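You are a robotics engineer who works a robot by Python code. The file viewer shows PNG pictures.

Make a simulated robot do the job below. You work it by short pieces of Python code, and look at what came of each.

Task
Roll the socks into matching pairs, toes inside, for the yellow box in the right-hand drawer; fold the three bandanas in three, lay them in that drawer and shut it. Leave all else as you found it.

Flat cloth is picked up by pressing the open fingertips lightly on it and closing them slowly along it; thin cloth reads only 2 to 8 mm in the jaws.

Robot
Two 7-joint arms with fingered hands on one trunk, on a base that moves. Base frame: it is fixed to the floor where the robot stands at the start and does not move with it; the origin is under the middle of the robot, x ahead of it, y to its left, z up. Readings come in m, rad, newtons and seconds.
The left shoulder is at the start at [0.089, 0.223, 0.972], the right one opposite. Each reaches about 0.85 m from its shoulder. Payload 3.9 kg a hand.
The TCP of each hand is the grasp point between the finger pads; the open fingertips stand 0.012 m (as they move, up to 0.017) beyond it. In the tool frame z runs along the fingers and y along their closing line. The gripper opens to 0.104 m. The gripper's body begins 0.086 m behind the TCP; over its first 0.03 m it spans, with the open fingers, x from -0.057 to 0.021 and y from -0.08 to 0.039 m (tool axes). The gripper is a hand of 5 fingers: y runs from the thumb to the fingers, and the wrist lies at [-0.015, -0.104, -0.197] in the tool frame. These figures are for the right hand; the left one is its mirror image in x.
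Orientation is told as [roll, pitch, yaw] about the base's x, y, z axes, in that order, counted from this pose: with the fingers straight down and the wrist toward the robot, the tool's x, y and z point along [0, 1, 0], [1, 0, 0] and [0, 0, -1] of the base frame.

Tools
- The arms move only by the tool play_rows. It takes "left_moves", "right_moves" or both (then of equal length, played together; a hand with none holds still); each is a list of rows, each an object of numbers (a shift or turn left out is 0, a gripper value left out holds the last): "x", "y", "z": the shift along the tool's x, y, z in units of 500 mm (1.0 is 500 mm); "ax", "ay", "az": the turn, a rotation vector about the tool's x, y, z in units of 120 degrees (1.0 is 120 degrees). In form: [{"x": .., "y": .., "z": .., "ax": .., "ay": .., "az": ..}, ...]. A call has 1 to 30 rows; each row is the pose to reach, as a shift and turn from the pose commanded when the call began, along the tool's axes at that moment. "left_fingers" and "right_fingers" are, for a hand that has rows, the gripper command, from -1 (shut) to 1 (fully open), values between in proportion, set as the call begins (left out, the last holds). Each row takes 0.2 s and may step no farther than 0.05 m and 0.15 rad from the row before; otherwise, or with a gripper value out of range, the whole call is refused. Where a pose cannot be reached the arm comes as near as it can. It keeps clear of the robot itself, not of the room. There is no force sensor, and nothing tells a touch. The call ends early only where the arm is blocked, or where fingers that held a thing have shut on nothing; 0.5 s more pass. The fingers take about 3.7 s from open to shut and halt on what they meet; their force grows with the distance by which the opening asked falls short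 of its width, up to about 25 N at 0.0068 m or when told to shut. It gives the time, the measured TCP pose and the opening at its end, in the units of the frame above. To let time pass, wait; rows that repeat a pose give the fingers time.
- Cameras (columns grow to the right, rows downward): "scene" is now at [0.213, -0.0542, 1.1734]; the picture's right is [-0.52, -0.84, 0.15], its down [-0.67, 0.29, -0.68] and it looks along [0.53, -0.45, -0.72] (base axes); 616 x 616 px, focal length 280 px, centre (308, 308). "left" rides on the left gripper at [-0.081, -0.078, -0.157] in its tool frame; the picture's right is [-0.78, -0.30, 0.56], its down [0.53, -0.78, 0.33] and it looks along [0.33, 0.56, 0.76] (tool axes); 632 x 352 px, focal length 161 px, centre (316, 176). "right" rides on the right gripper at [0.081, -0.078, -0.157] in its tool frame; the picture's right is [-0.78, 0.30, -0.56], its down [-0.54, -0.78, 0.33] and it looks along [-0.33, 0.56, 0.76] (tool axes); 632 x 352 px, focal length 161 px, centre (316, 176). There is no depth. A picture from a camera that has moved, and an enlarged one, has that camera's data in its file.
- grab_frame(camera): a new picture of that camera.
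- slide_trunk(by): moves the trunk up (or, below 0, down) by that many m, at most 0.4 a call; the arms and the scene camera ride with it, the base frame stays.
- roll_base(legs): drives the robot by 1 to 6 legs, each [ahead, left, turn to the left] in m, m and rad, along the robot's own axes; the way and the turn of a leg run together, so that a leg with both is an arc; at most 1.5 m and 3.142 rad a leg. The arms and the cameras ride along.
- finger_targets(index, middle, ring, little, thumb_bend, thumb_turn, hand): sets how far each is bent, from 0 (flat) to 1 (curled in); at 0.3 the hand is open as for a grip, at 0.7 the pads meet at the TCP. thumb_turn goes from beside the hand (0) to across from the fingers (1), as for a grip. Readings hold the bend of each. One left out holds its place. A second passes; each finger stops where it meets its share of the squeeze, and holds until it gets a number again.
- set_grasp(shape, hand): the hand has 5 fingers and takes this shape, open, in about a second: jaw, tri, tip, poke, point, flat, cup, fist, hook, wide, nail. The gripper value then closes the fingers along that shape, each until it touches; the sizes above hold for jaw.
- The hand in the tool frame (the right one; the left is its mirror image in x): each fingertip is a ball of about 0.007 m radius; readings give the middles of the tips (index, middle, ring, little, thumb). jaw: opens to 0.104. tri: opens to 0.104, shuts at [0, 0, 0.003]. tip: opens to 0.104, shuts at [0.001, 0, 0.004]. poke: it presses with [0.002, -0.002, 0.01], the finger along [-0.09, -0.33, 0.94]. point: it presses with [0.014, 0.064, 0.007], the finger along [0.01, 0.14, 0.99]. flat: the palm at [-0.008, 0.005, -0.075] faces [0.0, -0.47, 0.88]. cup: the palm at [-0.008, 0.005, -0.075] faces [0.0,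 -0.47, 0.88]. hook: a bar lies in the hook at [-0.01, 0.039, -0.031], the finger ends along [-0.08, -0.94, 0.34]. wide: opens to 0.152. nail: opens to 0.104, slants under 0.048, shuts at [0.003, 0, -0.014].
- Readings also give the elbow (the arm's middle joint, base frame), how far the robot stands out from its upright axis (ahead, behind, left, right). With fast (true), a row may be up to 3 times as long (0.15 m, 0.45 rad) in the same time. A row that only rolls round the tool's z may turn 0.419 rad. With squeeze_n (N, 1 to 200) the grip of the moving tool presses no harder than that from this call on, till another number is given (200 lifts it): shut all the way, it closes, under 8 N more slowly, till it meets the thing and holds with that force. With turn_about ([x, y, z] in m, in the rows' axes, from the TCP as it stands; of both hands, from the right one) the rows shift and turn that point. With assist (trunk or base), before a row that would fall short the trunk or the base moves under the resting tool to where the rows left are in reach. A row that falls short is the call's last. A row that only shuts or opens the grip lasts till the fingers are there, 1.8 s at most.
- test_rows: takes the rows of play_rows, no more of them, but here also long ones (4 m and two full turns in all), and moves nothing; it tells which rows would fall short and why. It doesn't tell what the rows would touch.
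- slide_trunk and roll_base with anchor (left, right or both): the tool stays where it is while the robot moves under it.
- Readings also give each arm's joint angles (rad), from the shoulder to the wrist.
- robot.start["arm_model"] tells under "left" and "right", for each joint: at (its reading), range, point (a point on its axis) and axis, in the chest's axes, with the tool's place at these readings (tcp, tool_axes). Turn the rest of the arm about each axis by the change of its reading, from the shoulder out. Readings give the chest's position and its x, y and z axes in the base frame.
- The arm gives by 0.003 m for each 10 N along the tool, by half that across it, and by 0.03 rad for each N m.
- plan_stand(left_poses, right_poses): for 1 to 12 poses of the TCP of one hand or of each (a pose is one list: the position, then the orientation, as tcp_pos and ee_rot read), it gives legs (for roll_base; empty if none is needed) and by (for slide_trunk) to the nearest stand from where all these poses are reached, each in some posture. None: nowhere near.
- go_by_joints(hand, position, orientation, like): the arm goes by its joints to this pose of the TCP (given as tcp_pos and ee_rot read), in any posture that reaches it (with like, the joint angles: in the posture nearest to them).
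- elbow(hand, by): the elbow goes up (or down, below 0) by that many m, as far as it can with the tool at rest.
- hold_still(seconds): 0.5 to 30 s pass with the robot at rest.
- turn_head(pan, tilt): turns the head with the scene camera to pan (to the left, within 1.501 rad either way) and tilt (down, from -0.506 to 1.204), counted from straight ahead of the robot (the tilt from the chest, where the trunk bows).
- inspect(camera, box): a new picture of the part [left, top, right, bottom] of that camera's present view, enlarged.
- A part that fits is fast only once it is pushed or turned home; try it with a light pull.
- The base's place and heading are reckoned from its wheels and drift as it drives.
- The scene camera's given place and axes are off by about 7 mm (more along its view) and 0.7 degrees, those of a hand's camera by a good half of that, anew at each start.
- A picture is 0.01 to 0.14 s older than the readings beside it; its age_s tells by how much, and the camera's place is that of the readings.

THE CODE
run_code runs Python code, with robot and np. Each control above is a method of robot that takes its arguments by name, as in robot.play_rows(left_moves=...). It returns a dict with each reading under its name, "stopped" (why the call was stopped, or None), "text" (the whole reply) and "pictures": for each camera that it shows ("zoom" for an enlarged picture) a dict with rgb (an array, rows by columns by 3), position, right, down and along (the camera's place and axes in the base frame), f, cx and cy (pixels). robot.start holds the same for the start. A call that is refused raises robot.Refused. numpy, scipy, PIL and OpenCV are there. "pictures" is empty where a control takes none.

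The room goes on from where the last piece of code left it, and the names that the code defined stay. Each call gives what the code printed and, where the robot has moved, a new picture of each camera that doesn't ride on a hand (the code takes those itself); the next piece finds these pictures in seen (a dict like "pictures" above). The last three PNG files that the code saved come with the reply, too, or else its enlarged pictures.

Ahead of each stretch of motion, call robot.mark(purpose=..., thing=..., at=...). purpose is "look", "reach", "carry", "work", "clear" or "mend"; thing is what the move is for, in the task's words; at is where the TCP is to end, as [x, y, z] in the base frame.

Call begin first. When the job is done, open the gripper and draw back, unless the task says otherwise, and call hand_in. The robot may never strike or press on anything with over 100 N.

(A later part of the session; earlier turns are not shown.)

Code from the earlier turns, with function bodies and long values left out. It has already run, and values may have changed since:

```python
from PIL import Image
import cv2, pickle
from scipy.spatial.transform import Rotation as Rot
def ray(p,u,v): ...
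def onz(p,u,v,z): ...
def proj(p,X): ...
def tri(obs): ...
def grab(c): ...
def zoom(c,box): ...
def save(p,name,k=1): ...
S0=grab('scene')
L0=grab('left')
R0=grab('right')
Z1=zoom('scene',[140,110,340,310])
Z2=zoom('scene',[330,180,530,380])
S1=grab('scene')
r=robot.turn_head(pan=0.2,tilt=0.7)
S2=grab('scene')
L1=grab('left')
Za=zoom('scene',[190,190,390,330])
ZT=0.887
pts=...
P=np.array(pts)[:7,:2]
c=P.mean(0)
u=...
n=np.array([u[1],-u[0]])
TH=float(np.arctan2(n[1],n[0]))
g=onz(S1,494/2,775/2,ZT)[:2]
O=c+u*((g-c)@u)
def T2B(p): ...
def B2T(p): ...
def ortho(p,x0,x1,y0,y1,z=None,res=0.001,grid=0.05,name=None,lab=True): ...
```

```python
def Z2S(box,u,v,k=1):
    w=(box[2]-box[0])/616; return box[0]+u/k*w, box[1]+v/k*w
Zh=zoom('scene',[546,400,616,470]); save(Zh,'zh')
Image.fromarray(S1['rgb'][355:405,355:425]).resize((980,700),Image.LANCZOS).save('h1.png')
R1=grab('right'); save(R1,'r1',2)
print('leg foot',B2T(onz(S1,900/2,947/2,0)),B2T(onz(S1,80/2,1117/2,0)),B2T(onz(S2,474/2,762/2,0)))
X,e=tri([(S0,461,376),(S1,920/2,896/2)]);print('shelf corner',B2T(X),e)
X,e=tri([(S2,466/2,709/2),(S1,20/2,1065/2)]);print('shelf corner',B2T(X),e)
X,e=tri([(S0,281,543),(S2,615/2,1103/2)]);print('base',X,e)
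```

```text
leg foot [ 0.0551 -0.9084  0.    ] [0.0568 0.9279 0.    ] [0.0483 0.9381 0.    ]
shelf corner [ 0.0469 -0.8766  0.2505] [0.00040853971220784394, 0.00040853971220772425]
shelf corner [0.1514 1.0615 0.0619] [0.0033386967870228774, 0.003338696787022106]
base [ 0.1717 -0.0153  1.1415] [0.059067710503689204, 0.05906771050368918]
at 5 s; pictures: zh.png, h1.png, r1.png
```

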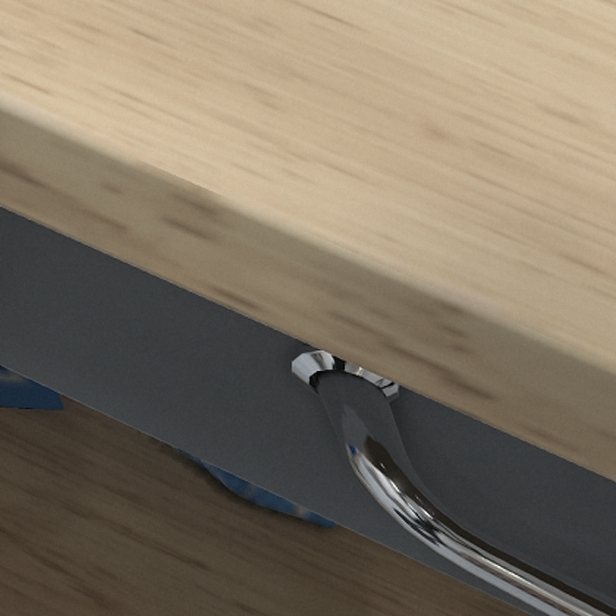

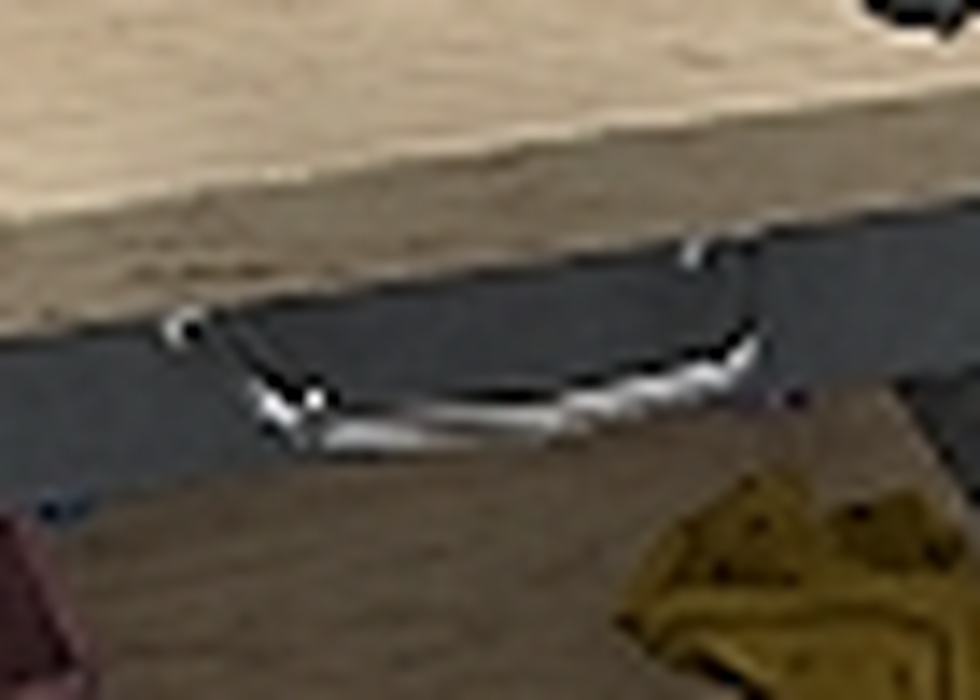

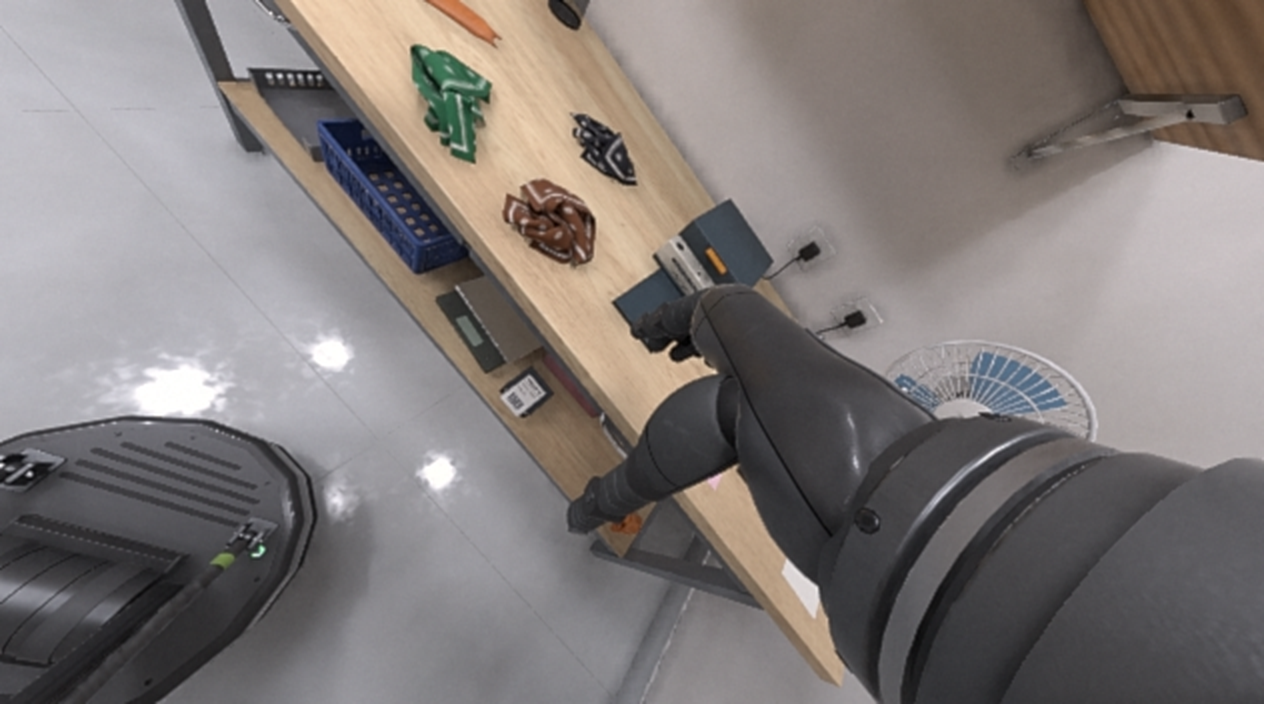

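```python
X,e=tri([(Z2,228,290),(Zh,346,376),(S1,355+205/14,355+322/14)]);print('left mount',B2T(X),e)
X,e=tri([(Z2,368,291),(S1,355+725/14,355+248/14)]);print('right mount',B2T(X),e)
def onX(p,u,v,x):
    o,d=ray(p,u,v); o2=B2T(o); d2=B2T(o+d)-o2; return o2+d2*(x-o2[0])/d2[0]
def onY(p,u,v,y):
    o,d=ray(p,u,v); o2=B2T(o); d2=B2T(o+d)-o2; return o2+d2*(y-o2[1])/d2[1]
for zz in [0.79,0.795,0.8,0.805]:
    print(zz,B2T(onz(Z2,320,323,zz)),B2T(onz(Zh,560,583,zz)),B2T(onz(S1,355+520/14,355+415/14,zz)))
print('table edge bottom',onX(Z2,100,259,0),onX(Zh,200,290,0),' top',onX(Z2,100,217,0),onX(Zh,200,188,0))
for x in [0.02,0.03,0.04,0.05]: print('drawer bottom',x,onX(Z2,100,342,x),onX(Zh,200,452,x))
for zz in [0.1,0.15,0.2,0.25,0.3]: print(zz,onz(S2,615/2,1103/2,zz),onz(S0,281,543,zz),onz(L0,870/2,558/2,zz),onz(R0,295/2,520/2,zz))
```

```text
left mount [ 0.048  -0.3765  0.7913] [0.002823957464534868, 0.0035726447892489225, 0.0029545712076134937]
right mount [ 0.0588 -0.5143  0.7814] [0.0008041248648191044, 0.0008041248648191189]
0.79 [ 0.0098 -0.4398  0.79  ] [ 0.0137 -0.4141  0.79  ] [ 0.0132 -0.4389  0.79  ]
0.795 [ 0.0043 -0.4342  0.795 ] [ 0.0094 -0.411   0.795 ] [ 0.0092 -0.4362  0.795 ]
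0.8 [-0.0012 -0.4287  0.8   ] [ 0.0052 -0.4079  0.8   ] [ 0.0051 -0.4335  0.8   ]
0.805 [-0.0067 -0.4231  0.805 ] [ 0.0009 -0.4048  0.805 ] [ 0.001  -0.4307  0.805 ]
table edge bottom [ 0.     -0.2401  0.8537] [ 0.     -0.3108  0.8499]  top [ 0.     -0.2301  0.8857] [ 0.     -0.2944  0.8835]
drawer bottom 0.02 [ 0.02   -0.2749  0.7614] [ 0.02   -0.3508  0.7692]
drawer bottom 0.03 [ 0.03   -0.281   0.7518] [ 0.03   -0.3569  0.7573]
drawer bottom 0.04 [ 0.04   -0.287   0.7423] [ 0.04   -0.363   0.7454]
drawer bottom 0.05 [ 0.05   -0.2931  0.7327] [ 0.05   -0.3691  0.7335]
0.1 [0.284  0.0624 0.1   ] [ 0.2287 -0.1606  0.1   ] [ 0.2663 -0.0602  0.1   ] [ 0.1505 -0.2131  0.1   ]
0.15 [0.2765 0.0606 0.15  ] [ 0.228  -0.1557  0.15  ] [ 0.2721 -0.0637  0.15  ] [ 0.1558 -0.2196  0.15  ]
0.2 [0.2691 0.0589 0.2   ] [ 0.2272 -0.1507  0.2   ] [ 0.2779 -0.0673  0.2   ] [ 0.1611 -0.2261  0.2   ]
0.25 [0.2617 0.0572 0.25  ] [ 0.2265 -0.1458  0.25  ] [ 0.2837 -0.0709  0.25  ] [ 0.1665 -0.2325  0.25  ]
0.3 [0.2543 0.0554 0.3   ] [ 0.2258 -0.1408  0.3   ] [ 0.2895 -0.0745  0.3   ] [ 0.1718 -0.239   0.3   ]
at 5 s; pictures: none, as the robot has not moved
```

```python
from scipy.optimize import least_squares
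from scipy.spatial.transform import Slerp
AM=robot.start['arm_model']
R_REF=np.array([[0,1,0],[1,0,0],[0,0,-1]],float).T  # columns: tool x,y,z
def rpy2R(r): return Rot.from_euler('xyz',r).as_matrix()@R_REF
def R2rpy(R): return Rot.from_matrix(R@R_REF.T).as_euler('xyz')
def rotv(a,t):
    a=np.asarray(a,float); a=a/np.linalg.norm(a); K=np.array([[0,-a[2],a[1]],[a[2],0,-a[0]],[-a[1],a[0],0]]); return np.eye(3)+np.sin(t)*K+(1-np.cos(t))*K@K
def fk(h,q,full=False):
    m=AM[h]; R=np.eye(3); t=np.zeros(3); pts=[]; axs=[]
    for i in range(7):
        a=np.array(m['axis'][i]); p=np.array(m['point'][i])
        pts.append(R@p+t); axs.append(R@a)
        Ri=rotv(a,q[i]-m['at'][i]); t=R@(p-Ri@p)+t; R=R@Ri
    P=R@np.array(m['tcp'])+t; Rt=R@np.array(m['tool_axes']).T
    return (P,Rt,np.array(pts),np.array(axs)) if full else (P,Rt)
ST={}
def upd(r):
    for k,v in r.items():
        if k not in('pictures','text'): ST[k]=v
    return r
upd(robot.grab_frame(camera='scene')); upd(r); print(list(ST.keys()))
def chest(): return np.array(ST['chest position']),np.array(ST['chest axes']).T
for h in ['left','right']:
    cp,cR=chest(); P,Rt=fk(h,ST[h+'_joint angles']); print(cp+cR@P,ST[h+'_tcp_pos'],R2rpy(cR@Rt))
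    P,Rt,pts,axs=fk(h,np.zeros(7),True); print(pts,axs,P,Rt); print('wrist in tool',(pts[5]-P)@Rt,(pts[6]-P)@Rt,axs[6]@Rt)
```

```text
['stopped', 'taken', 'time', 'left_tcp_pos', 'left_ee_rot', 'left_opening', 'left_shape', 'left_bend', 'left_fingertips', 'left_joint angles', 'left_elbow', 'right_tcp_pos', 'right_ee_rot', 'right_opening', 'right_shape', 'right_bend', 'right_fingertips', 'right_joint angles', 'right_elbow', 'trunk travel left (down, up)', 'robot x, y, heading', 'stands out', 'chest position', 'chest axes', 'head pan, tilt']
[ 0.4644 -0.0534  1.2494] [0.4656, -0.0553, 1.2483] [-0.0034  0.0013 -0.0026]
[[ 0.039   0.1553  0.0001]
 [ 0.0391  0.2248 -0.    ]
 [ 0.0392  0.2247 -0.0983]
 [ 0.0594  0.2242 -0.3276]
 [ 0.0395  0.224  -0.4244]
 [ 0.0396  0.2237 -0.63  ]
 [ 0.0396  0.2235 -0.6849]] [[-0.0005 -1.      0.0018]
 [ 1.     -0.0005  0.0009]
 [-0.0009  0.0019  1.    ]
 [-0.0005 -1.      0.0018]
 [-0.0008  0.0018  1.    ]
 [-0.0006 -1.      0.0018]
 [-0.0009  0.0018  1.    ]] [ 0.0044  0.2083 -0.8503] [[ 0.0005  0.7992 -0.601 ]
 [ 1.     -0.0015 -0.0011]
 [-0.0018 -0.601  -0.7992]]
wrist in tool [ 0.015  -0.1043 -0.1973] [ 0.0149 -0.0713 -0.1533] [ 0.     -0.6018 -0.7986]
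[ 0.3286 -0.4161  1.1488] [0.3298, -0.4177, 1.1475] [ 0.0024 -0.0037 -0.0006]
[[ 0.0388 -0.1517  0.0007]
 [ 0.0388 -0.2213  0.0008]
 [ 0.0388 -0.2216 -0.0975]
 [ 0.0591 -0.222  -0.3268]
 [ 0.0392 -0.2221 -0.4235]
 [ 0.0394 -0.2226 -0.6292]
 [ 0.0395 -0.2227 -0.6842]] [[-0.0005 -1.      0.0018]
 [-1.      0.0005 -0.001 ]
 [ 0.001  -0.0019 -1.    ]
 [-0.0007 -1.      0.0018]
 [ 0.001  -0.0018 -1.    ]
 [-0.0007 -1.      0.0018]
 [ 0.0009 -0.0018 -1.    ]] [ 0.0043 -0.2079 -0.8497] [[ 0.0007  0.7992 -0.6011]
 [ 1.     -0.0016 -0.001 ]
 [-0.0018 -0.6011 -0.7992]]
wrist in tool [-0.0151 -0.1044 -0.1973] [-0.015  -0.0713 -0.1534] [0.     0.6018 0.7986]
at 5 s; pictures: none, as the robot has not moved
```

```python
from scipy.interpolate import PchipInterpolator
def Rz(a): return rotv([0,0,1],a)
def Ry(a): return rotv([0,1,0],a)
def Rx(a): return rotv([1,0,0],a)
D=np.pi/180
def ori(yaw=0,pitch=0,roll=0): # degrees, in bench frame; pitch<0 tips the fingers forward
    return Rz(yaw*D)@Ry(pitch*D)@Rx(roll*D)@R_REF
def meas(h): return B2T(np.array(ST[h+'_tcp_pos'])), Rz(-TH)@rpy2R(ST[h+'_ee_rot'])
CMD={}
def sync(h=None):
    for k in ([h] if h else ['left','right']): CMD[k]=meas(k)
sync()
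def ang(Ra,Rb): return Rot.from_matrix(Ra.T@Rb).magnitude()
def path(ways,step=0.04,rstep=0.13,smooth=True,ease=True):
    """ways: {hand:[(pos,R[,step]),...]} same length; returns {hand:[(pos,R)]} sampled rows"""
    hs=list(ways); n=len(ways[hs[0]])
    P={h:np.array([CMD[h][0]]+[np.array(w[0],float) if w[0] is not None else np.full(3,np.nan) for w in ways[h]]) for h in hs}
    Rs={h:[CMD[h][1]]+[w[1] for w in ways[h]] for h in hs}
    for h in hs:
        for i in range(1,n+1):
            if np.isnan(P[h][i,0]): P[h][i]=P[h][i-1]
            if Rs[h][i] is None: Rs[h][i]=Rs[h][i-1]
    dur=[]
    for i in range(n):
        d=1e-3
        for h in hs:
            st=ways[h][i][2] if len(ways[h][i])>2 else step
            d=max(d,np.linalg.norm(P[h][i+1]-P[h][i])/st,ang(Rs[h][i],Rs[h][i+1])/rstep)
        dur.append(d)
    t=np.r_[0,np.cumsum(dur)]
    N=max(1,int(np.ceil(t[-1]-1e-6)))
    while True:
        ts=np.linspace(0,t[-1],N+1)
        out={};ok=True
        for h in hs:
            pp=PchipInterpolator(t,P[h])(ts) if smooth else np.stack([np.interp(ts,t,P[h][:,k]) for k in range(3)],1)
            rr=Slerp(t,Rot.from_matrix(np.array(Rs[h])))(np.clip(ts,0,t[-1])).as_matrix()
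            if np.linalg.norm(np.diff(pp,axis=0),axis=1).max()>0.0492 or max(ang(rr[i],rr[i+1]) for i in range(N))>0.147: ok=False
            out[h]=list(zip(pp[1:],rr[1:]))
        if ok: return out
        N+=1
def torows(base,poses):
    p0,R0_=base; rows=[]
    for p,R in poses:
        d=R0_.T@(np.array(p)-p0)/0.5; w=Rot.from_matrix(R0_.T@R).as_rotvec()/(120*D)
        rows.append(dict(zip(['x','y','z','ax','ay','az'],[float(v) for v in np.r_[d,w]])))
    return rows
def test(pl):
    kw={}
    for h in pl:
        ps=pl[h]
        if len(ps)>30: ps=[ps[i] for i in np.linspace(0,len(ps)-1,30).round().astype(int)]
        kw[h+'_moves']=torows(CMD[h],ps)
    r=robot.test_rows(**kw); return r
def fing(op): return float(np.clip(op/0.104*2-1,-1,1))
def status(hs=('left','right')):
    for h in hs:
        p,R=meas(h); e=p-CMD[h][0]
        print(h,'T',p.round(4),'err',(e*1000).round(1),'ang %.3f'%ang(R,CMD[h][1]),'open',ST[h+'_opening'],'q',ST[h+'_joint angles'])
    print('t',ST['time'],'stopped',ST['stopped'])
def play(pl,lf=None,rf=None,quiet=False,**kw):
    n=len(next(iter(pl.values()))); nch=int(np.ceil(n/30)); cuts=np.linspace(0,n,nch+1).round().astype(int)
    for c in range(nch):
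        a=dict(kw)
        for h in pl: a[h+'_moves']=torows(CMD[h],pl[h][cuts[c]:cuts[c+1]])
        if c==0:
            if lf is not None: a['left_fingers']=fing(lf)
            if rf is not None: a['right_fingers']=fing(rf)
        r=upd(robot.play_rows(**a))
        for h in pl: CMD[h]=(np.array(pl[h][cuts[c+1]-1][0]),pl[h][cuts[c+1]-1][1])
        if r['stopped']:
            print('STOPPED',r['text'][:600]); status(list(pl)); sync(); raise RuntimeError('stopped: '+str(r['stopped']))
    if not quiet: status(list(pl))
    return r
def go(l=None,r=None,lf=None,rf=None,step=0.04,rstep=0.13,smooth=True,check=True,**kw):
    ways={}
    if l is not None: ways['left']=l
    if r is not None: ways['right']=r
    pl=path(ways,step,rstep,smooth)
    if check:
        t=test(pl)
        if not okrows(t): print(t['text']); raise RuntimeError('test failed')
    return play(pl,lf,rf,**kw)
def mark(purpose,thing,at): robot.mark(purpose=purpose,thing=thing,at=[float(v) for v in T2B(np.array(at,float))])
def robT():
    x,y,th=ST['robot x, y, heading']; p=B2T(np.array([x,y,0.])); return np.array([p[0],p[1],th-TH])
status(); print(robT())
RPU=np.array([[0,-1,0],[0,0,-1],[1,0,0]],float).T
ax=np.array([1,0,-1.])
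for sgn in (1,-1):
    Rmid=rotv(ax,sgn*np.pi/2)@ori()
    pl=path({'right':[([-0.17,-0.39,0.95],Rmid),([-0.09,-0.445,0.79],RPU),([0.025,-0.445,0.788],RPU),([-0.3,-0.445,0.788],RPU)]})
    t=test(pl); print(sgn,len(pl['right']),{k:v for k,v in t.items() if k not in ST or k=='text'})
```

```text
left T [-0.1774  0.0818  1.2483] err [0. 0. 0.] ang 0.000 open 0.1036 q [2.058, 0.162, -1.518, 1.541, -1.73, 1.588, -1.768]
right T [-0.1663 -0.305   1.1475] err [0. 0. 0.] ang 0.000 open 0.1036 q [0.759, 2.002, -0.595, 2.229, 1.662, -0.944, 0.475]
t 5.2 stopped None
[-0.632  -0.0418  0.3892]
1 72 {'text': 'right hand would fall short: row 20, 21, 22, 23, 24, 25, 26, 27, 28, 29, 30 (row 20: joint 1 at its end (1 is at the shoulder); short by 0.008 m and 1.78 rad; another posture of the arm reaches the last pose; with assist the robot looks for a place from which the rows are in reach)\nright fingertips at the last pose, as now bent (base frame): [[0.152, -0.504, 0.732], [0.159, -0.489, 0.731], [0.162, -0.471, 0.731], [0.15, -0.45, 0.733], [0.154, -0.498, 0.849]]', 'right hand would fall short': 'row 20, 21, 22, 23, 24, 25, 26, 27, 28, 29, 30 (row 20: joint 1 at its end (1 is at the shoulder); short by 0.008 m and 1.78 rad; another posture of the arm reaches the last pose; with assist the robot looks for a place from which the rows are in reach)', 'right fingertips at the last pose, as now bent (base frame)': [[0.152, -0.504, 0.732], [0.159, -0.489, 0.731], [0.162, -0.471, 0.731], [0.15, -0.45, 0.733], [0.154, -0.498, 0.849]], 'pictures': {}}
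-1 64 {'text': 'every row is in reach\nright fingertips at the last pose, as now bent (base frame): [[0.152, -0.504, 0.732], [0.159, -0.489, 0.731], [0.162, -0.471, 0.731], [0.15, -0.45, 0.733], [0.154, -0.498, 0.849]]', 'every row is in reach': '', 'right fingertips at the last pose, as now bent (base frame)': [[0.152, -0.504, 0.732], [0.159, -0.489, 0.731], [0.162, -0.471, 0.731], [0.15, -0.45, 0.733], [0.154, -0.498, 0.849]], 'pictures': {}}
at 5 s; pictures: scene
```

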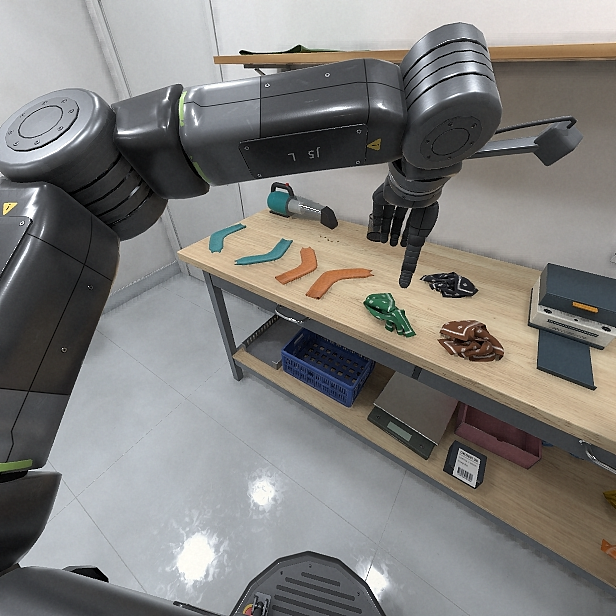

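```python
def okrows(t): return 'every row is in reach' in t['text']
def path(ways,step=0.045,rstep=0.135,smooth=True):
    hs=list(ways); n=len(ways[hs[0]])
    P={h:np.array([CMD[h][0]]+[np.array(w[0],float) if w[0] is not None else np.full(3,np.nan) for w in ways[h]]) for h in hs}
    Rs={h:[CMD[h][1]]+[w[1] for w in ways[h]] for h in hs}
    for h in hs:
        for i in range(1,n+1):
            if np.isnan(P[h][i,0]): P[h][i]=P[h][i-1]
            if Rs[h][i] is None: Rs[h][i]=Rs[h][i-1]
    steps=[min([(ways[h][i][2] if len(ways[h][i])>2 else step) for h in hs]) for i in range(n)]
    dur=[max([1e-3]+[max(np.linalg.norm(P[h][i+1]-P[h][i])/0.045,ang(Rs[h][i],Rs[h][i+1])/0.135) for h in hs]) for i in range(n)]
    t=np.r_[0,np.cumsum(dur)]
    td=np.unique(np.concatenate([np.linspace(t[i],t[i+1],41) for i in range(n)]))
    f={h:(PchipInterpolator(t,P[h]) if smooth else (lambda x,h=h:np.stack([np.interp(x,t,P[h][:,k]) for k in range(3)],1))) for h in hs}
    g={h:Slerp(t,Rot.from_matrix(np.array(Rs[h]))) for h in hs}
    seg=np.clip(np.searchsorted(t,(td[1:]+td[:-1])/2)-1,0,n-1); st=np.array(steps)[seg]
    ds=np.full(len(td)-1,1e-6)
    for h in hs:
        pp=f[h](td); rr=g[h](np.clip(td,0,t[-1]))
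        ds=np.maximum(ds,np.maximum(np.linalg.norm(np.diff(pp,axis=0),axis=1)/st,(rr[:-1].inv()*rr[1:]).magnitude()/rstep))
    s=np.r_[0,np.cumsum(ds)]; N=max(1,int(np.ceil(s[-1]-1e-3)))
    ts=np.clip(np.interp(np.linspace(0,s[-1],N+1)[1:],s,td),0,t[-1])
    return {h:list(zip(f[h](ts),g[h](ts).as_matrix())) for h in hs}
def go(l=None,r=None,lf=None,rf=None,step=0.045,rstep=0.135,smooth=True,check=True,dry=False,**kw):
    ways={}
    if l is not None: ways['left']=l
    if r is not None: ways['right']=r
    pl=path(ways,step,rstep,smooth)
    if check or dry:
        t=test(pl)
        if dry: print(len(next(iter(pl.values()))),'rows:',[x for x in t['text'].split('\n') if 'fingertips' not in x]); return okrows(t)
        if not okrows(t): print(t['text']); raise RuntimeError('test failed')
    return play(pl,lf,rf,**kw)
def head(pan,tilt): return upd(robot.turn_head(pan=pan,tilt=tilt))
def zoomT(X,size,cam='scene'):
    p=grab(cam); uv=proj(p,T2B(np.array(X,float))); H,W=p['rgb'].shape[:2]
    w=size; h=size*H/W
    u0=np.clip(uv[0]-w/2,0,W-w); v0=np.clip(uv[1]-h/2,0,H-h)
    return zoom(cam,[u0,v0,u0+w,v0+h])
Rmid=rotv([1,0,-1.],-np.pi/2)@ori()
mark('reach','right-hand drawer handle',[-0.06,-0.445,0.79])
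head(-0.75,0.8)
go(l=[([-0.24,0.2,1.17],None),([-0.3,0.3,1.08],ori(0))],r=[([-0.18,-0.39,0.95],Rmid),([-0.075,-0.445,0.79],RPU)],rf=0.045)
Zs=zoomT([0,-0.445,0.79],130); save(Zs,'a',1.5)
Rr=grab('right'); save(Rr,'b',2)
```

```text
left T [-0.3005  0.3011  1.0813] err [-0.5  1.1  1.3] ang 0.006 open 0.1036 q [1.763, 1.084, -1.67, 2.157, -1.909, 1.094, -2.347]
right T [-0.0765 -0.4452  0.7923] err [-1.5 -0.2  2.3] ang 0.005 open 0.043 q [0.199, 1.353, -1.25, 1.585, -0.67, -0.639, -0.717]
t 12.5 stopped None
at 13 s; pictures: scene, a.png, b.png
```

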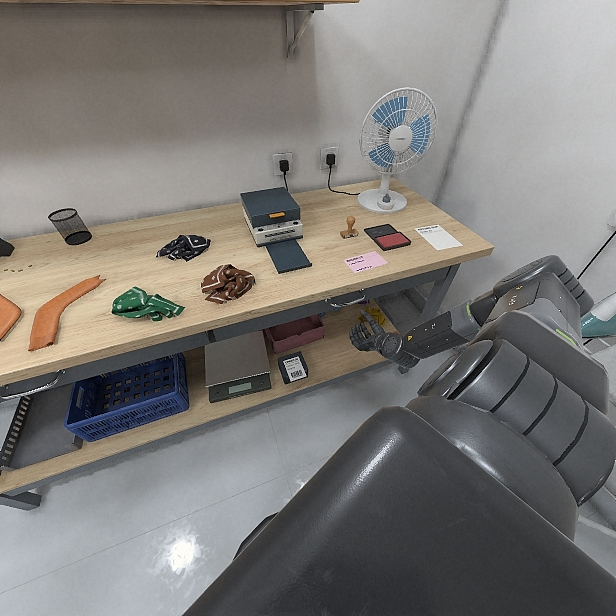

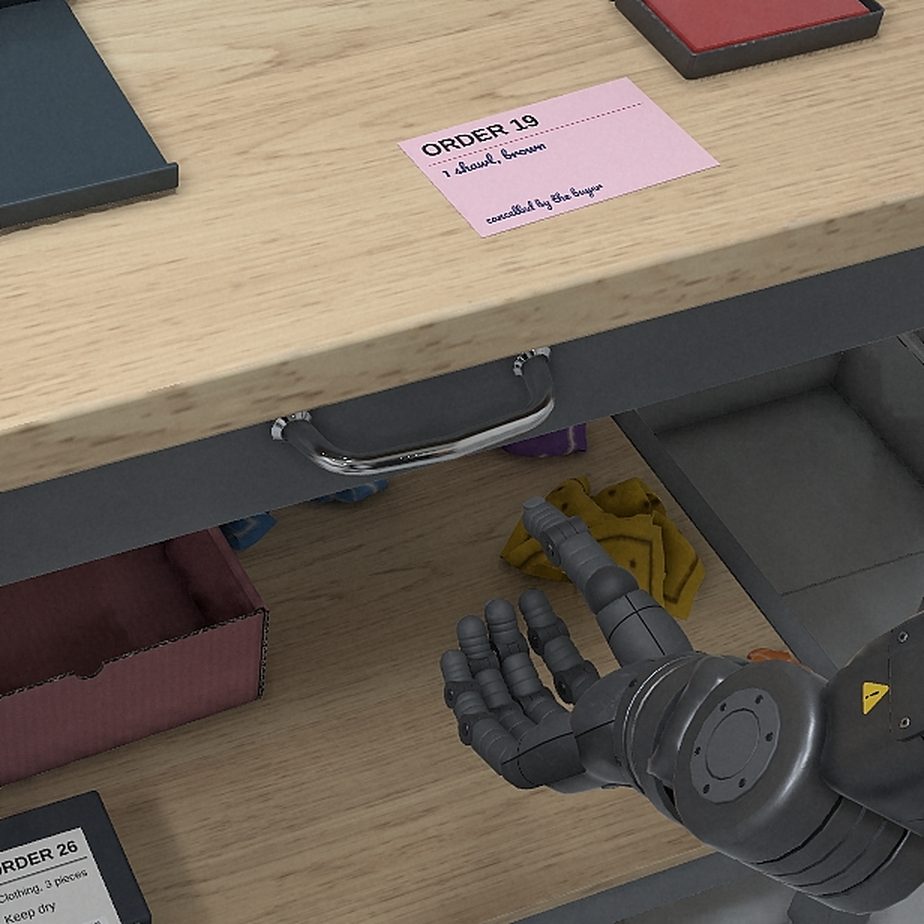

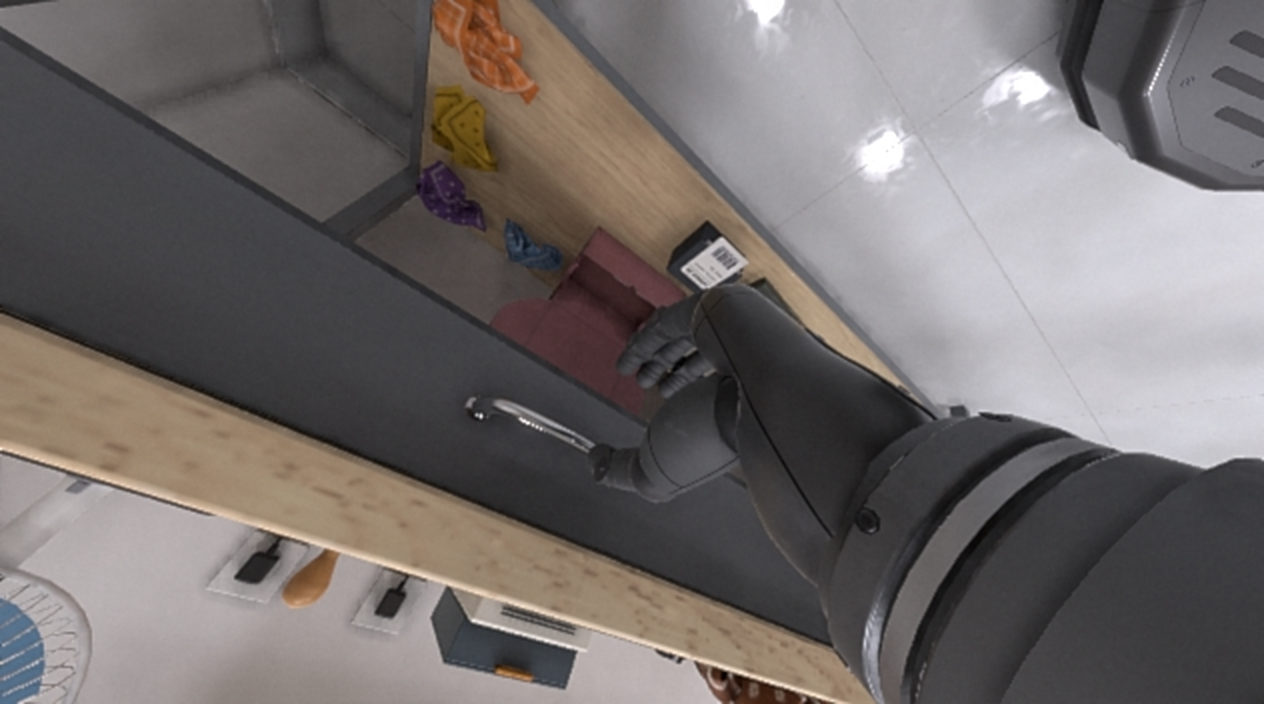

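```python
def tips(h):
    return np.array(ST[h+'_tcp_pos'])+np.array(ST[h+'_fingertips'])@rpy2R(ST[h+'_ee_rot']).T
upd(robot.grab_frame(camera='scene'))
def draw(p,pts,name,k=1.5,rad=0.007):
    im=np.array(Image.fromarray(p['rgb']).resize((int(p['rgb'].shape[1]*k),int(p['rgb'].shape[0]*k)),Image.LANCZOS))
    for X in pts:
        uv=proj(p,X)*k; dist=(np.array(X)-p['position'])@p['along']
        cv2.circle(im,(int(uv[0]),int(uv[1])),max(2,int(rad*p['f']/dist*k)),(255,0,0),1,cv2.LINE_AA)
    Image.fromarray(im).save(name+'.png')
draw(Zs,tips('right'),'a')
Zr=zoom('right',[210,140,370,260]); draw(Zr,tips('right'),'b',2)
X,e=tri([(Zs,533/1.5,362/1.5),(Rr,478/2,409/2)]); print('right mount',B2T(X),e)
for zz in [0.785,0.79,0.795]:
    print(zz,B2T(onz(Zs,430/1.5,455/1.5,zz)),B2T(onz(Rr,545/2,422/2,zz)),B2T(onz(Zs,292/1.5,427/1.5,zz)))
```

```text
right mount [ 0.0477 -0.5097  0.7954] [0.0038213691486216144, 0.00382136914862153]
0.785 [ 0.0139 -0.4359  0.785 ] [ 0.0372 -0.4612  0.785 ] [ 0.054  -0.3826  0.785 ]
0.79 [ 0.0096 -0.4332  0.79  ] [ 0.0214 -0.4651  0.79  ] [ 0.0494 -0.3804  0.79  ]
0.795 [ 0.0054 -0.4305  0.795 ] [ 0.0055 -0.4689  0.795 ] [ 0.0448 -0.3781  0.795 ]
at 13 s; pictures: a.png, b.png
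```

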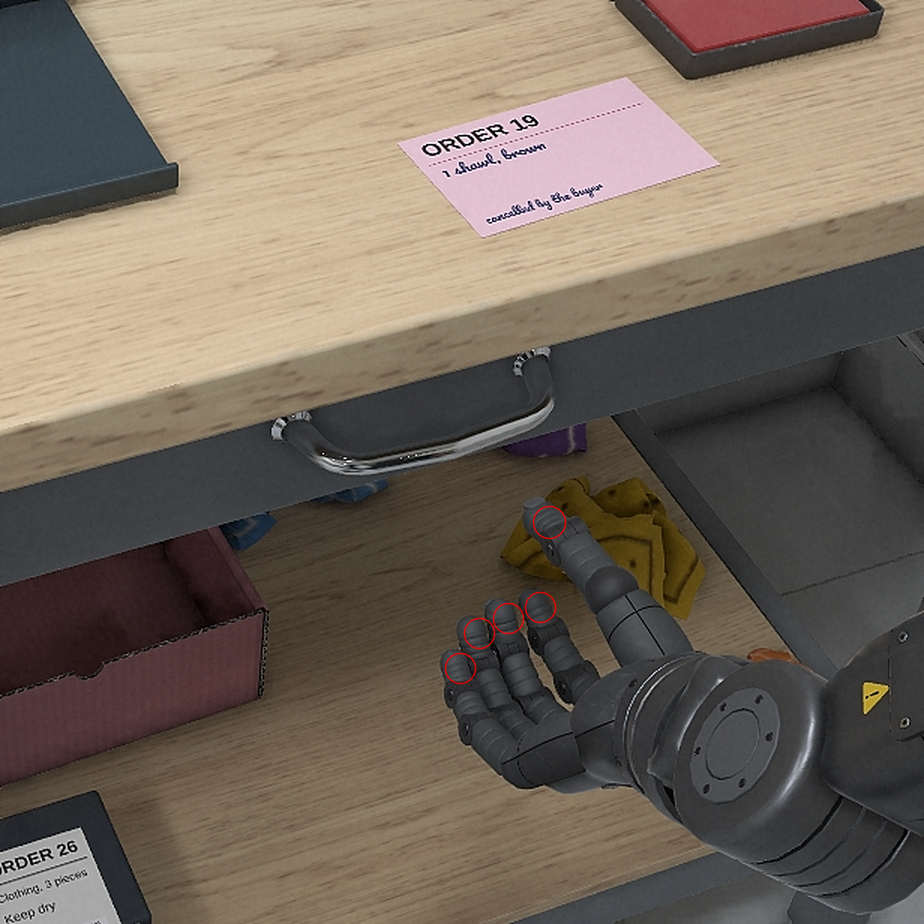

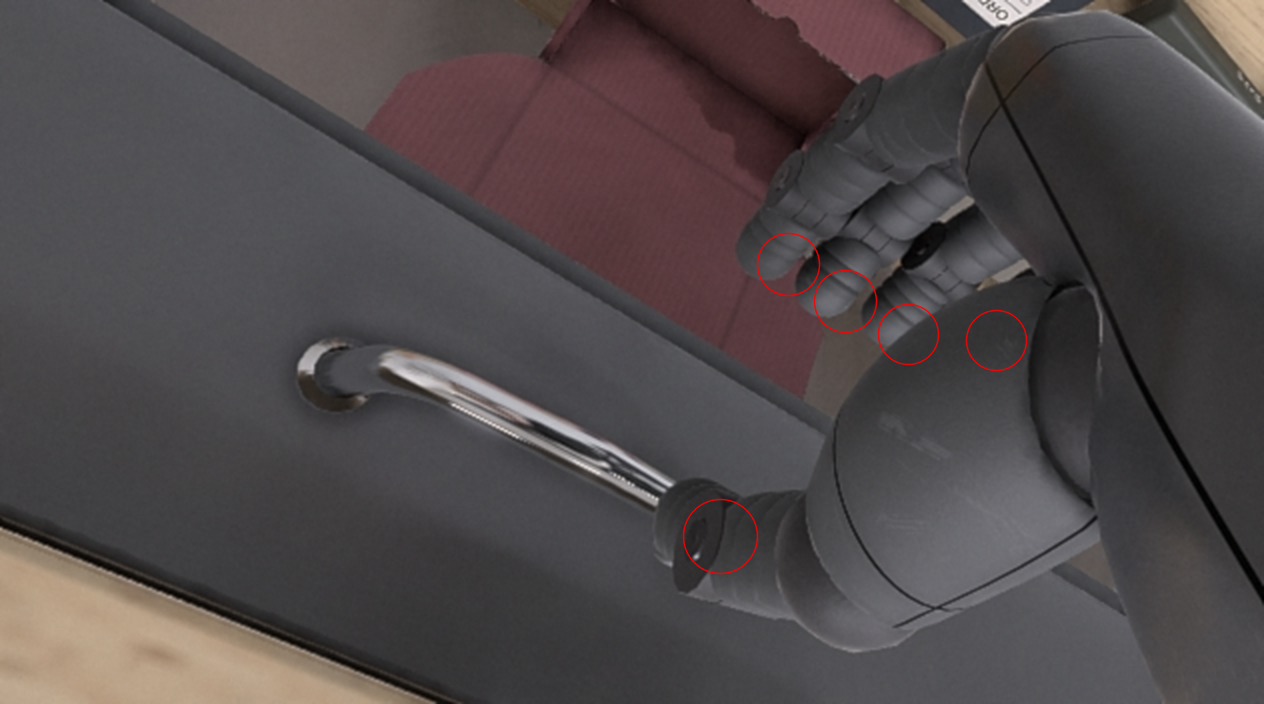

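```python
def grip(lf=None,rf=None,n=1,**kw):
    pl={}
    if lf is not None: pl['left']=[CMD['left']]*n
    if rf is not None: pl['right']=[CMD['right']]*n
    return play(pl,lf,rf,**kw)
mark('reach','right-hand drawer handle',[0.02,-0.457,0.792])
go(r=[([-0.03,-0.457,0.792],RPU,0.03),([0.021,-0.457,0.792],RPU,0.018)])
grip(rf=0)
print(ST['right_fingertips'],ST['right_bend'])
Zs=zoomT([0,-0.445,0.79],110); save(Zs,'a',1.3)
```

```text
right T [ 0.0197 -0.4583  0.7942] err [-1.3 -1.3  2.2] ang 0.005 open 0.043 q [0.394, 1.222, -1.211, 1.257, -0.553, -0.358, -0.878]
t 14.5 stopped None
right T [ 0.0204 -0.4584  0.7963] err [-0.6 -1.4  4.3] ang 0.007 open 0.0 q [0.398, 1.223, -1.213, 1.258, -0.548, -0.358, -0.885]
t 16.5 stopped None
[[0.0043, 0.0049, 0.0027], [-0.0108, 0.0046, 0.0029], [-0.0265, 0.0015, 0.001], [-0.0432, 0.0059, -0.012], [-0.0002, -0.0054, 0.0037]] [0.71, 0.71, 0.71, 0.71, 0.7, 1.0]
at 16 s; pictures: scene, a.png
```

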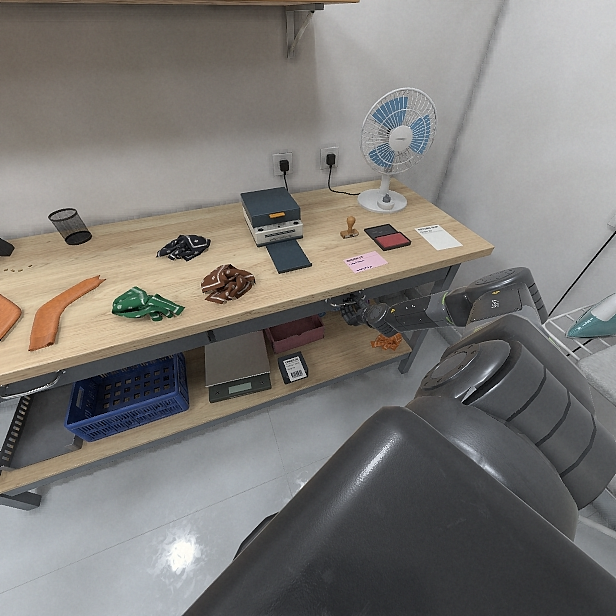

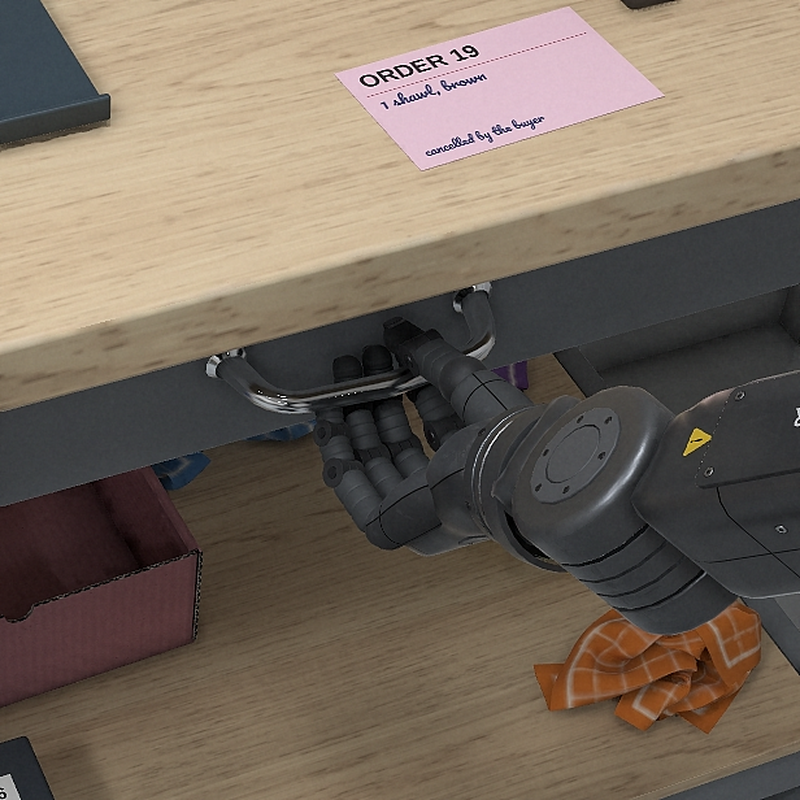

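```python
S3=grab('scene')
for zz in [0.7,0.8,0.9]: print('iron',B2T(onz(S3,568,335,zz)),B2T(onz(S3,590,385,zz)))
print('elbow',B2T(np.array(ST['right_elbow'])))
mark('work','right-hand drawer',[-0.25,-0.458,0.794])
go(r=[([0.0,-0.458,0.794],RPU,0.01),([-0.22,-0.458,0.794],RPU,0.025),([-0.25,-0.458,0.794],RPU,0.015)])
print('elbow',B2T(np.array(ST['right_elbow'])))
Zs=zoomT([-0.1,-0.445,0.79],300); save(Zs,'a',1.8)
```

```text
iron [-0.3117 -1.1201  0.7   ] [-0.4672 -1.0016  0.7   ]
iron [-0.3441 -0.9811  0.8   ] [-0.4789 -0.8784  0.8   ]
iron [-0.3765 -0.8421  0.9   ] [-0.4906 -0.7552  0.9   ]
elbow [-0.3691 -0.5036  1.128 ]
right T [-0.245  -0.459   0.7998] err [ 5.  -1.   5.8] ang 0.018 open 0.0 q [-0.15, 1.454, -1.37, 1.883, -0.934, -1.107, -0.485]
t 19.6 stopped None
elbow [-0.4177 -0.5461  1.187 ]
at 20 s; pictures: scene, a.png
```

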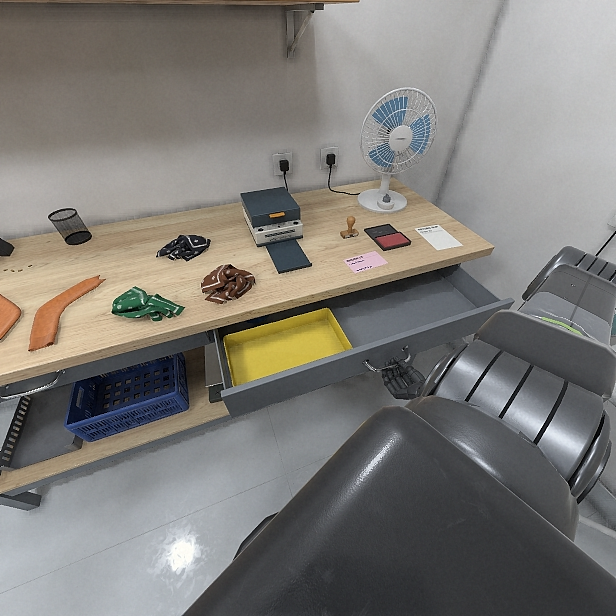

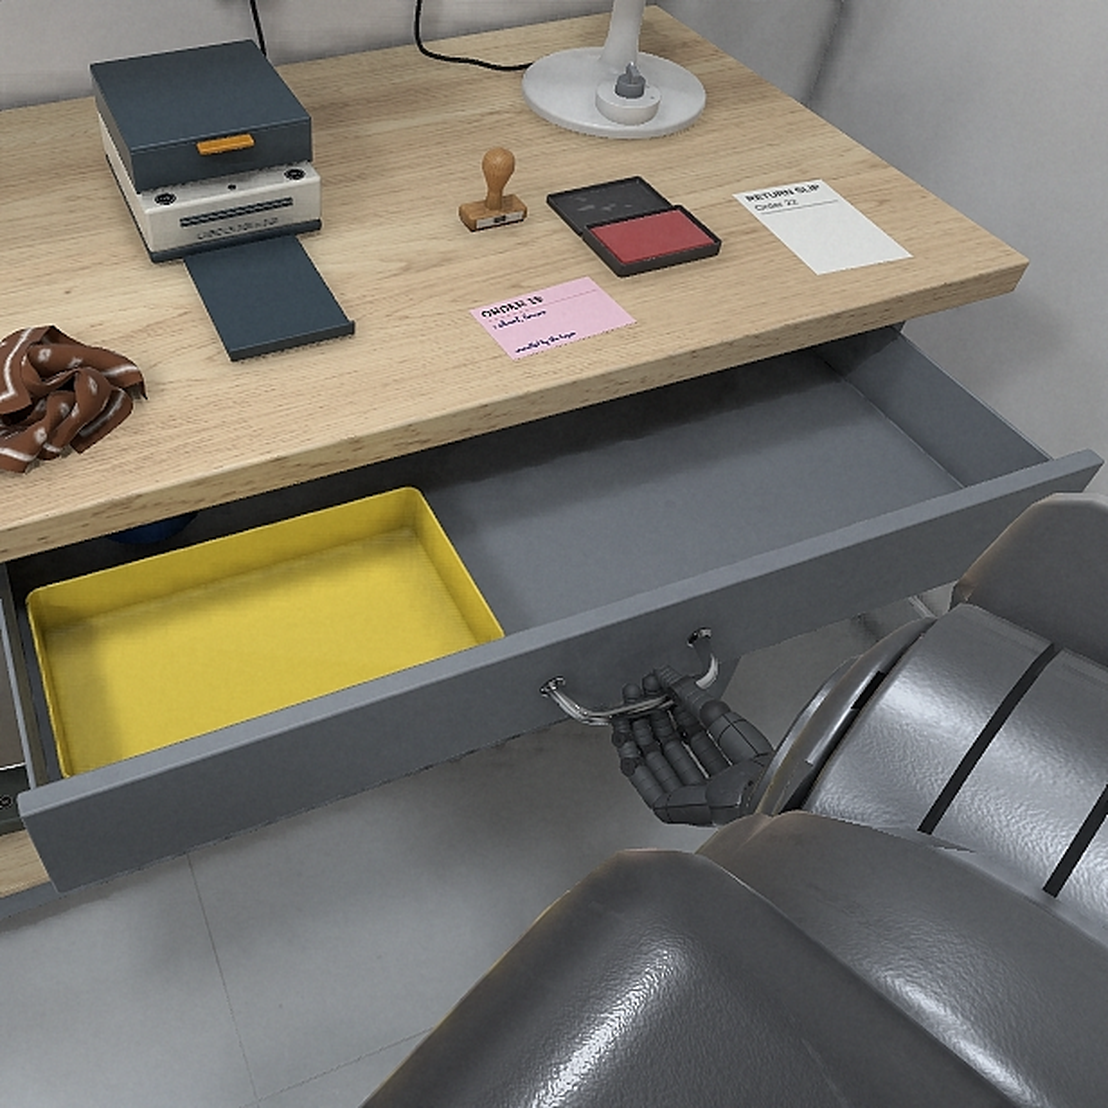

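```python
mark('work','right-hand drawer',[-0.34,-0.458,0.797])
x=-0.25
for k,dx in enumerate([0.012,0.02,0.02,0.02,0.018]):
    x-=dx
    go(r=[([x,-0.459,0.797],RPU,0.01)],quiet=True)
    e=meas('right')[0]-CMD['right'][0]; print(round(x,3),e.round(4),ST['right_opening'])
    if e[0]>0.0085 or ST['right_opening']>0.004: break
Zs=zoomT([-0.1,-0.4,0.79],330); save(Zs,'a',1.8)
```

```text
-0.262 [ 0.005  -0.0003  0.0034] 0.0
-0.282 [ 0.0032 -0.0005  0.0037] 0.0
-0.302 [ 0.0032 -0.0006  0.0038] 0.0
-0.322 [ 0.0042 -0.0006  0.0039] 0.0
-0.34 [ 0.0038 -0.0006  0.0039] 0.0
at 24 s; pictures: scene, a.png
```

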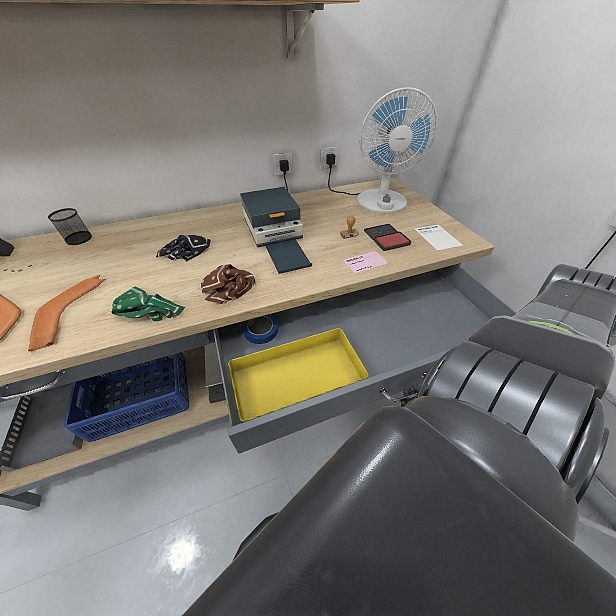

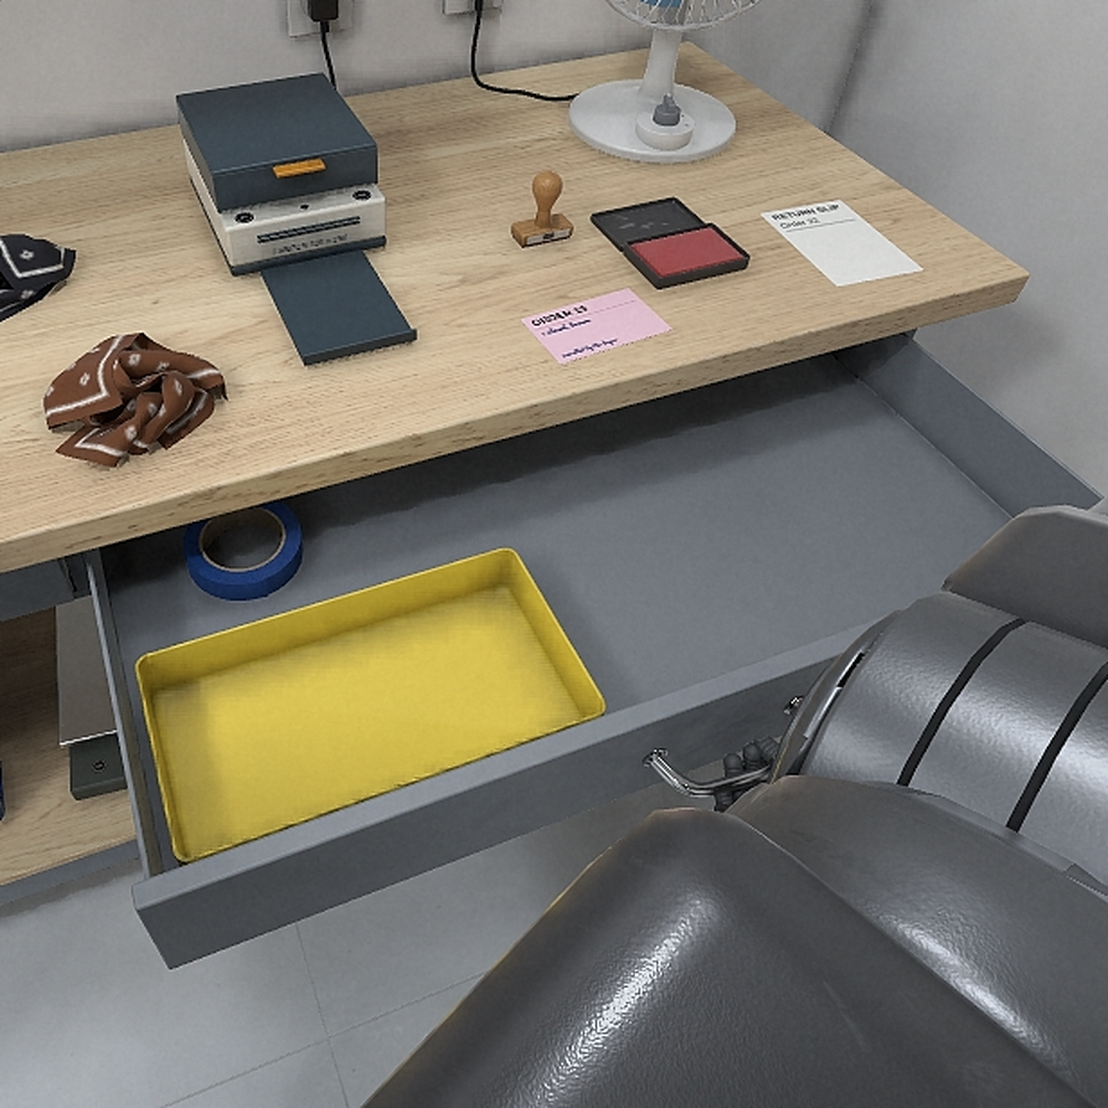

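```python
ZD=Zs
k=1.8
print('front top corner',[B2T(onz(ZD,133/k,890/k,z)) for z in (0.84,0.845,0.85)], onX(ZD,133/k,890/k,-0.29), onX(ZD,137/k,908/k,-0.308), onX(ZD,171/k,968/k,-0.308))
for z in (0.785,0.795,0.805): print('box rim',z,[B2T(onz(ZD,u/k,v/k,z))[:2] for u,v in [(137,658),(512,547),(606,712),(178,862)]])
for z in (0.74,0.745,0.75): print('box floor',z,[B2T(onz(ZD,u/k,v/k,z))[:2] for u,v in [(155,690),(510,585)]],'drawer floor right edge',[B2T(onz(ZD,u/k,v/k,z))[:2] for u,v in [(860,378),(1010,515)]])
print('right wall top',B2T(onz(ZD,910/k,337/k,0.835)),B2T(onz(ZD,1100/k,497/k,0.835)))
print('tape',B2T(onz(ZD,243/k,541/k,0.77)))
print('thing on floor',B2T(onz(L1,470/2,585/2,0)),B2T(onz(L1,470/2,585/2,0.3)))
Rmid2=rotv([1,0,-1.],-np.pi/2)@ori()
W=[([-0.385,-0.459,0.797],RPU,0.025),([-0.385,-0.43,0.93],Rz(10*D)@Rmid2),([-0.26,-0.16,1.1],ori(22,-20))]
go(r=W,dry=True)
```

```text
front top corner [array([-0.2828,  0.0009,  0.84  ]), array([-0.285 ,  0.0003,  0.845 ]), array([-0.2873, -0.0004,  0.85  ])] [-0.29   -0.0012  0.8561] [-0.308  -0.0035  0.8711] [-0.308  -0.0041  0.7591]
box rim 0.785 [array([-0.0704, -0.0268]), array([-0.0714, -0.3692]), array([-0.2518, -0.366 ]), array([-0.2501, -0.025 ])]
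box rim 0.795 [array([-0.0776, -0.0276]), array([-0.0786, -0.3648]), array([-0.2564, -0.3617]), array([-0.2547, -0.0257])]
box rim 0.805 [array([-0.0849, -0.0283]), array([-0.0859, -0.3604]), array([-0.2609, -0.3574]), array([-0.2593, -0.0265])]
box floor 0.74 [array([-0.0756, -0.0324]), array([-0.0804, -0.3671])] drawer floor right edge [array([ 0.0511, -0.8808]), array([-0.1781, -0.8795])]
box floor 0.745 [array([-0.0789, -0.0327]), array([-0.0837, -0.3651])] drawer floor right edge [array([ 0.0468, -0.8752]), array([-0.1807, -0.8738])]
box floor 0.75 [array([-0.0823, -0.033 ]), array([-0.087, -0.363])] drawer floor right edge [array([ 0.0425, -0.8695]), array([-0.1834, -0.8682])]
right wall top [ 0.0066 -0.8686  0.835 ] [-0.24   -0.8644  0.835 ]
tape [ 0.0355 -0.1413  0.77  ]
thing on floor [-0.7693  2.0673  0.    ] [-0.6519  1.6215  0.3   ]
24 rows: ['right hand would fall short: row 12, 13, 14, 15, 16, 17, 18, 19, 20, 21, 22, 23, 24 (row 12: joint 4 at its end (1 is at the shoulder); short by 0.014 m and 0.105 rad; the last pose is in reach with the trunk moved by -0.2 m; with assist the robot looks for a place from which the rows are in reach)']
at 24 s; pictures: scene
```

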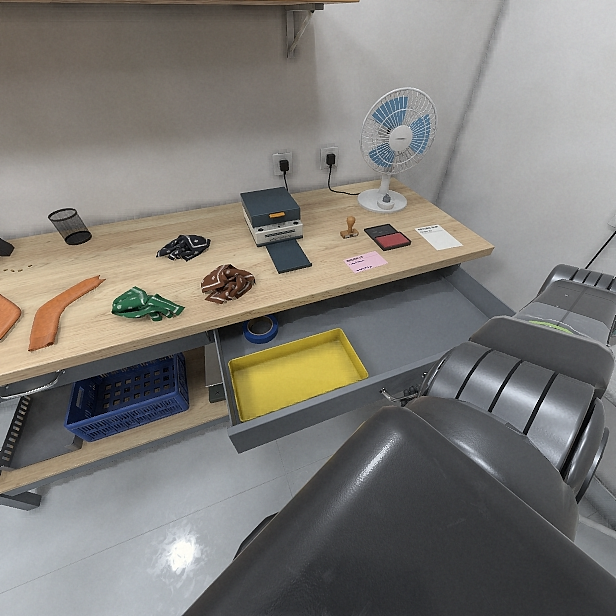

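```python
W=[([-0.385,-0.459,0.797],RPU,0.025),([-0.375,-0.47,0.90],rotv([1,0,-1.],0.5)@RPU),([-0.22,-0.40,1.0],Rz(10*D)@Rmid2),([-0.13,-0.23,1.08],ori(22,-20))]
if go(r=W,dry=True):
    mark('clear','right-hand drawer handle',[-0.13,-0.23,1.08])
    grip(rf=0.045)
    go(r=W)
    print(ST['stands out'],robT())
```

```text
24 rows: ['right hand would fall short: row 9, 10, 11, 12, 13, 14, 15, 16, 17, 18, 19, 20, 21, 22, 23, 24 (row 9: joint 4 at its end (1 is at the shoulder); short by 0.03 m and 0.122 rad; another posture of the arm reaches the last pose; with assist the robot looks for a place from which the rows are in reach)']
at 24 s; pictures: scene
```

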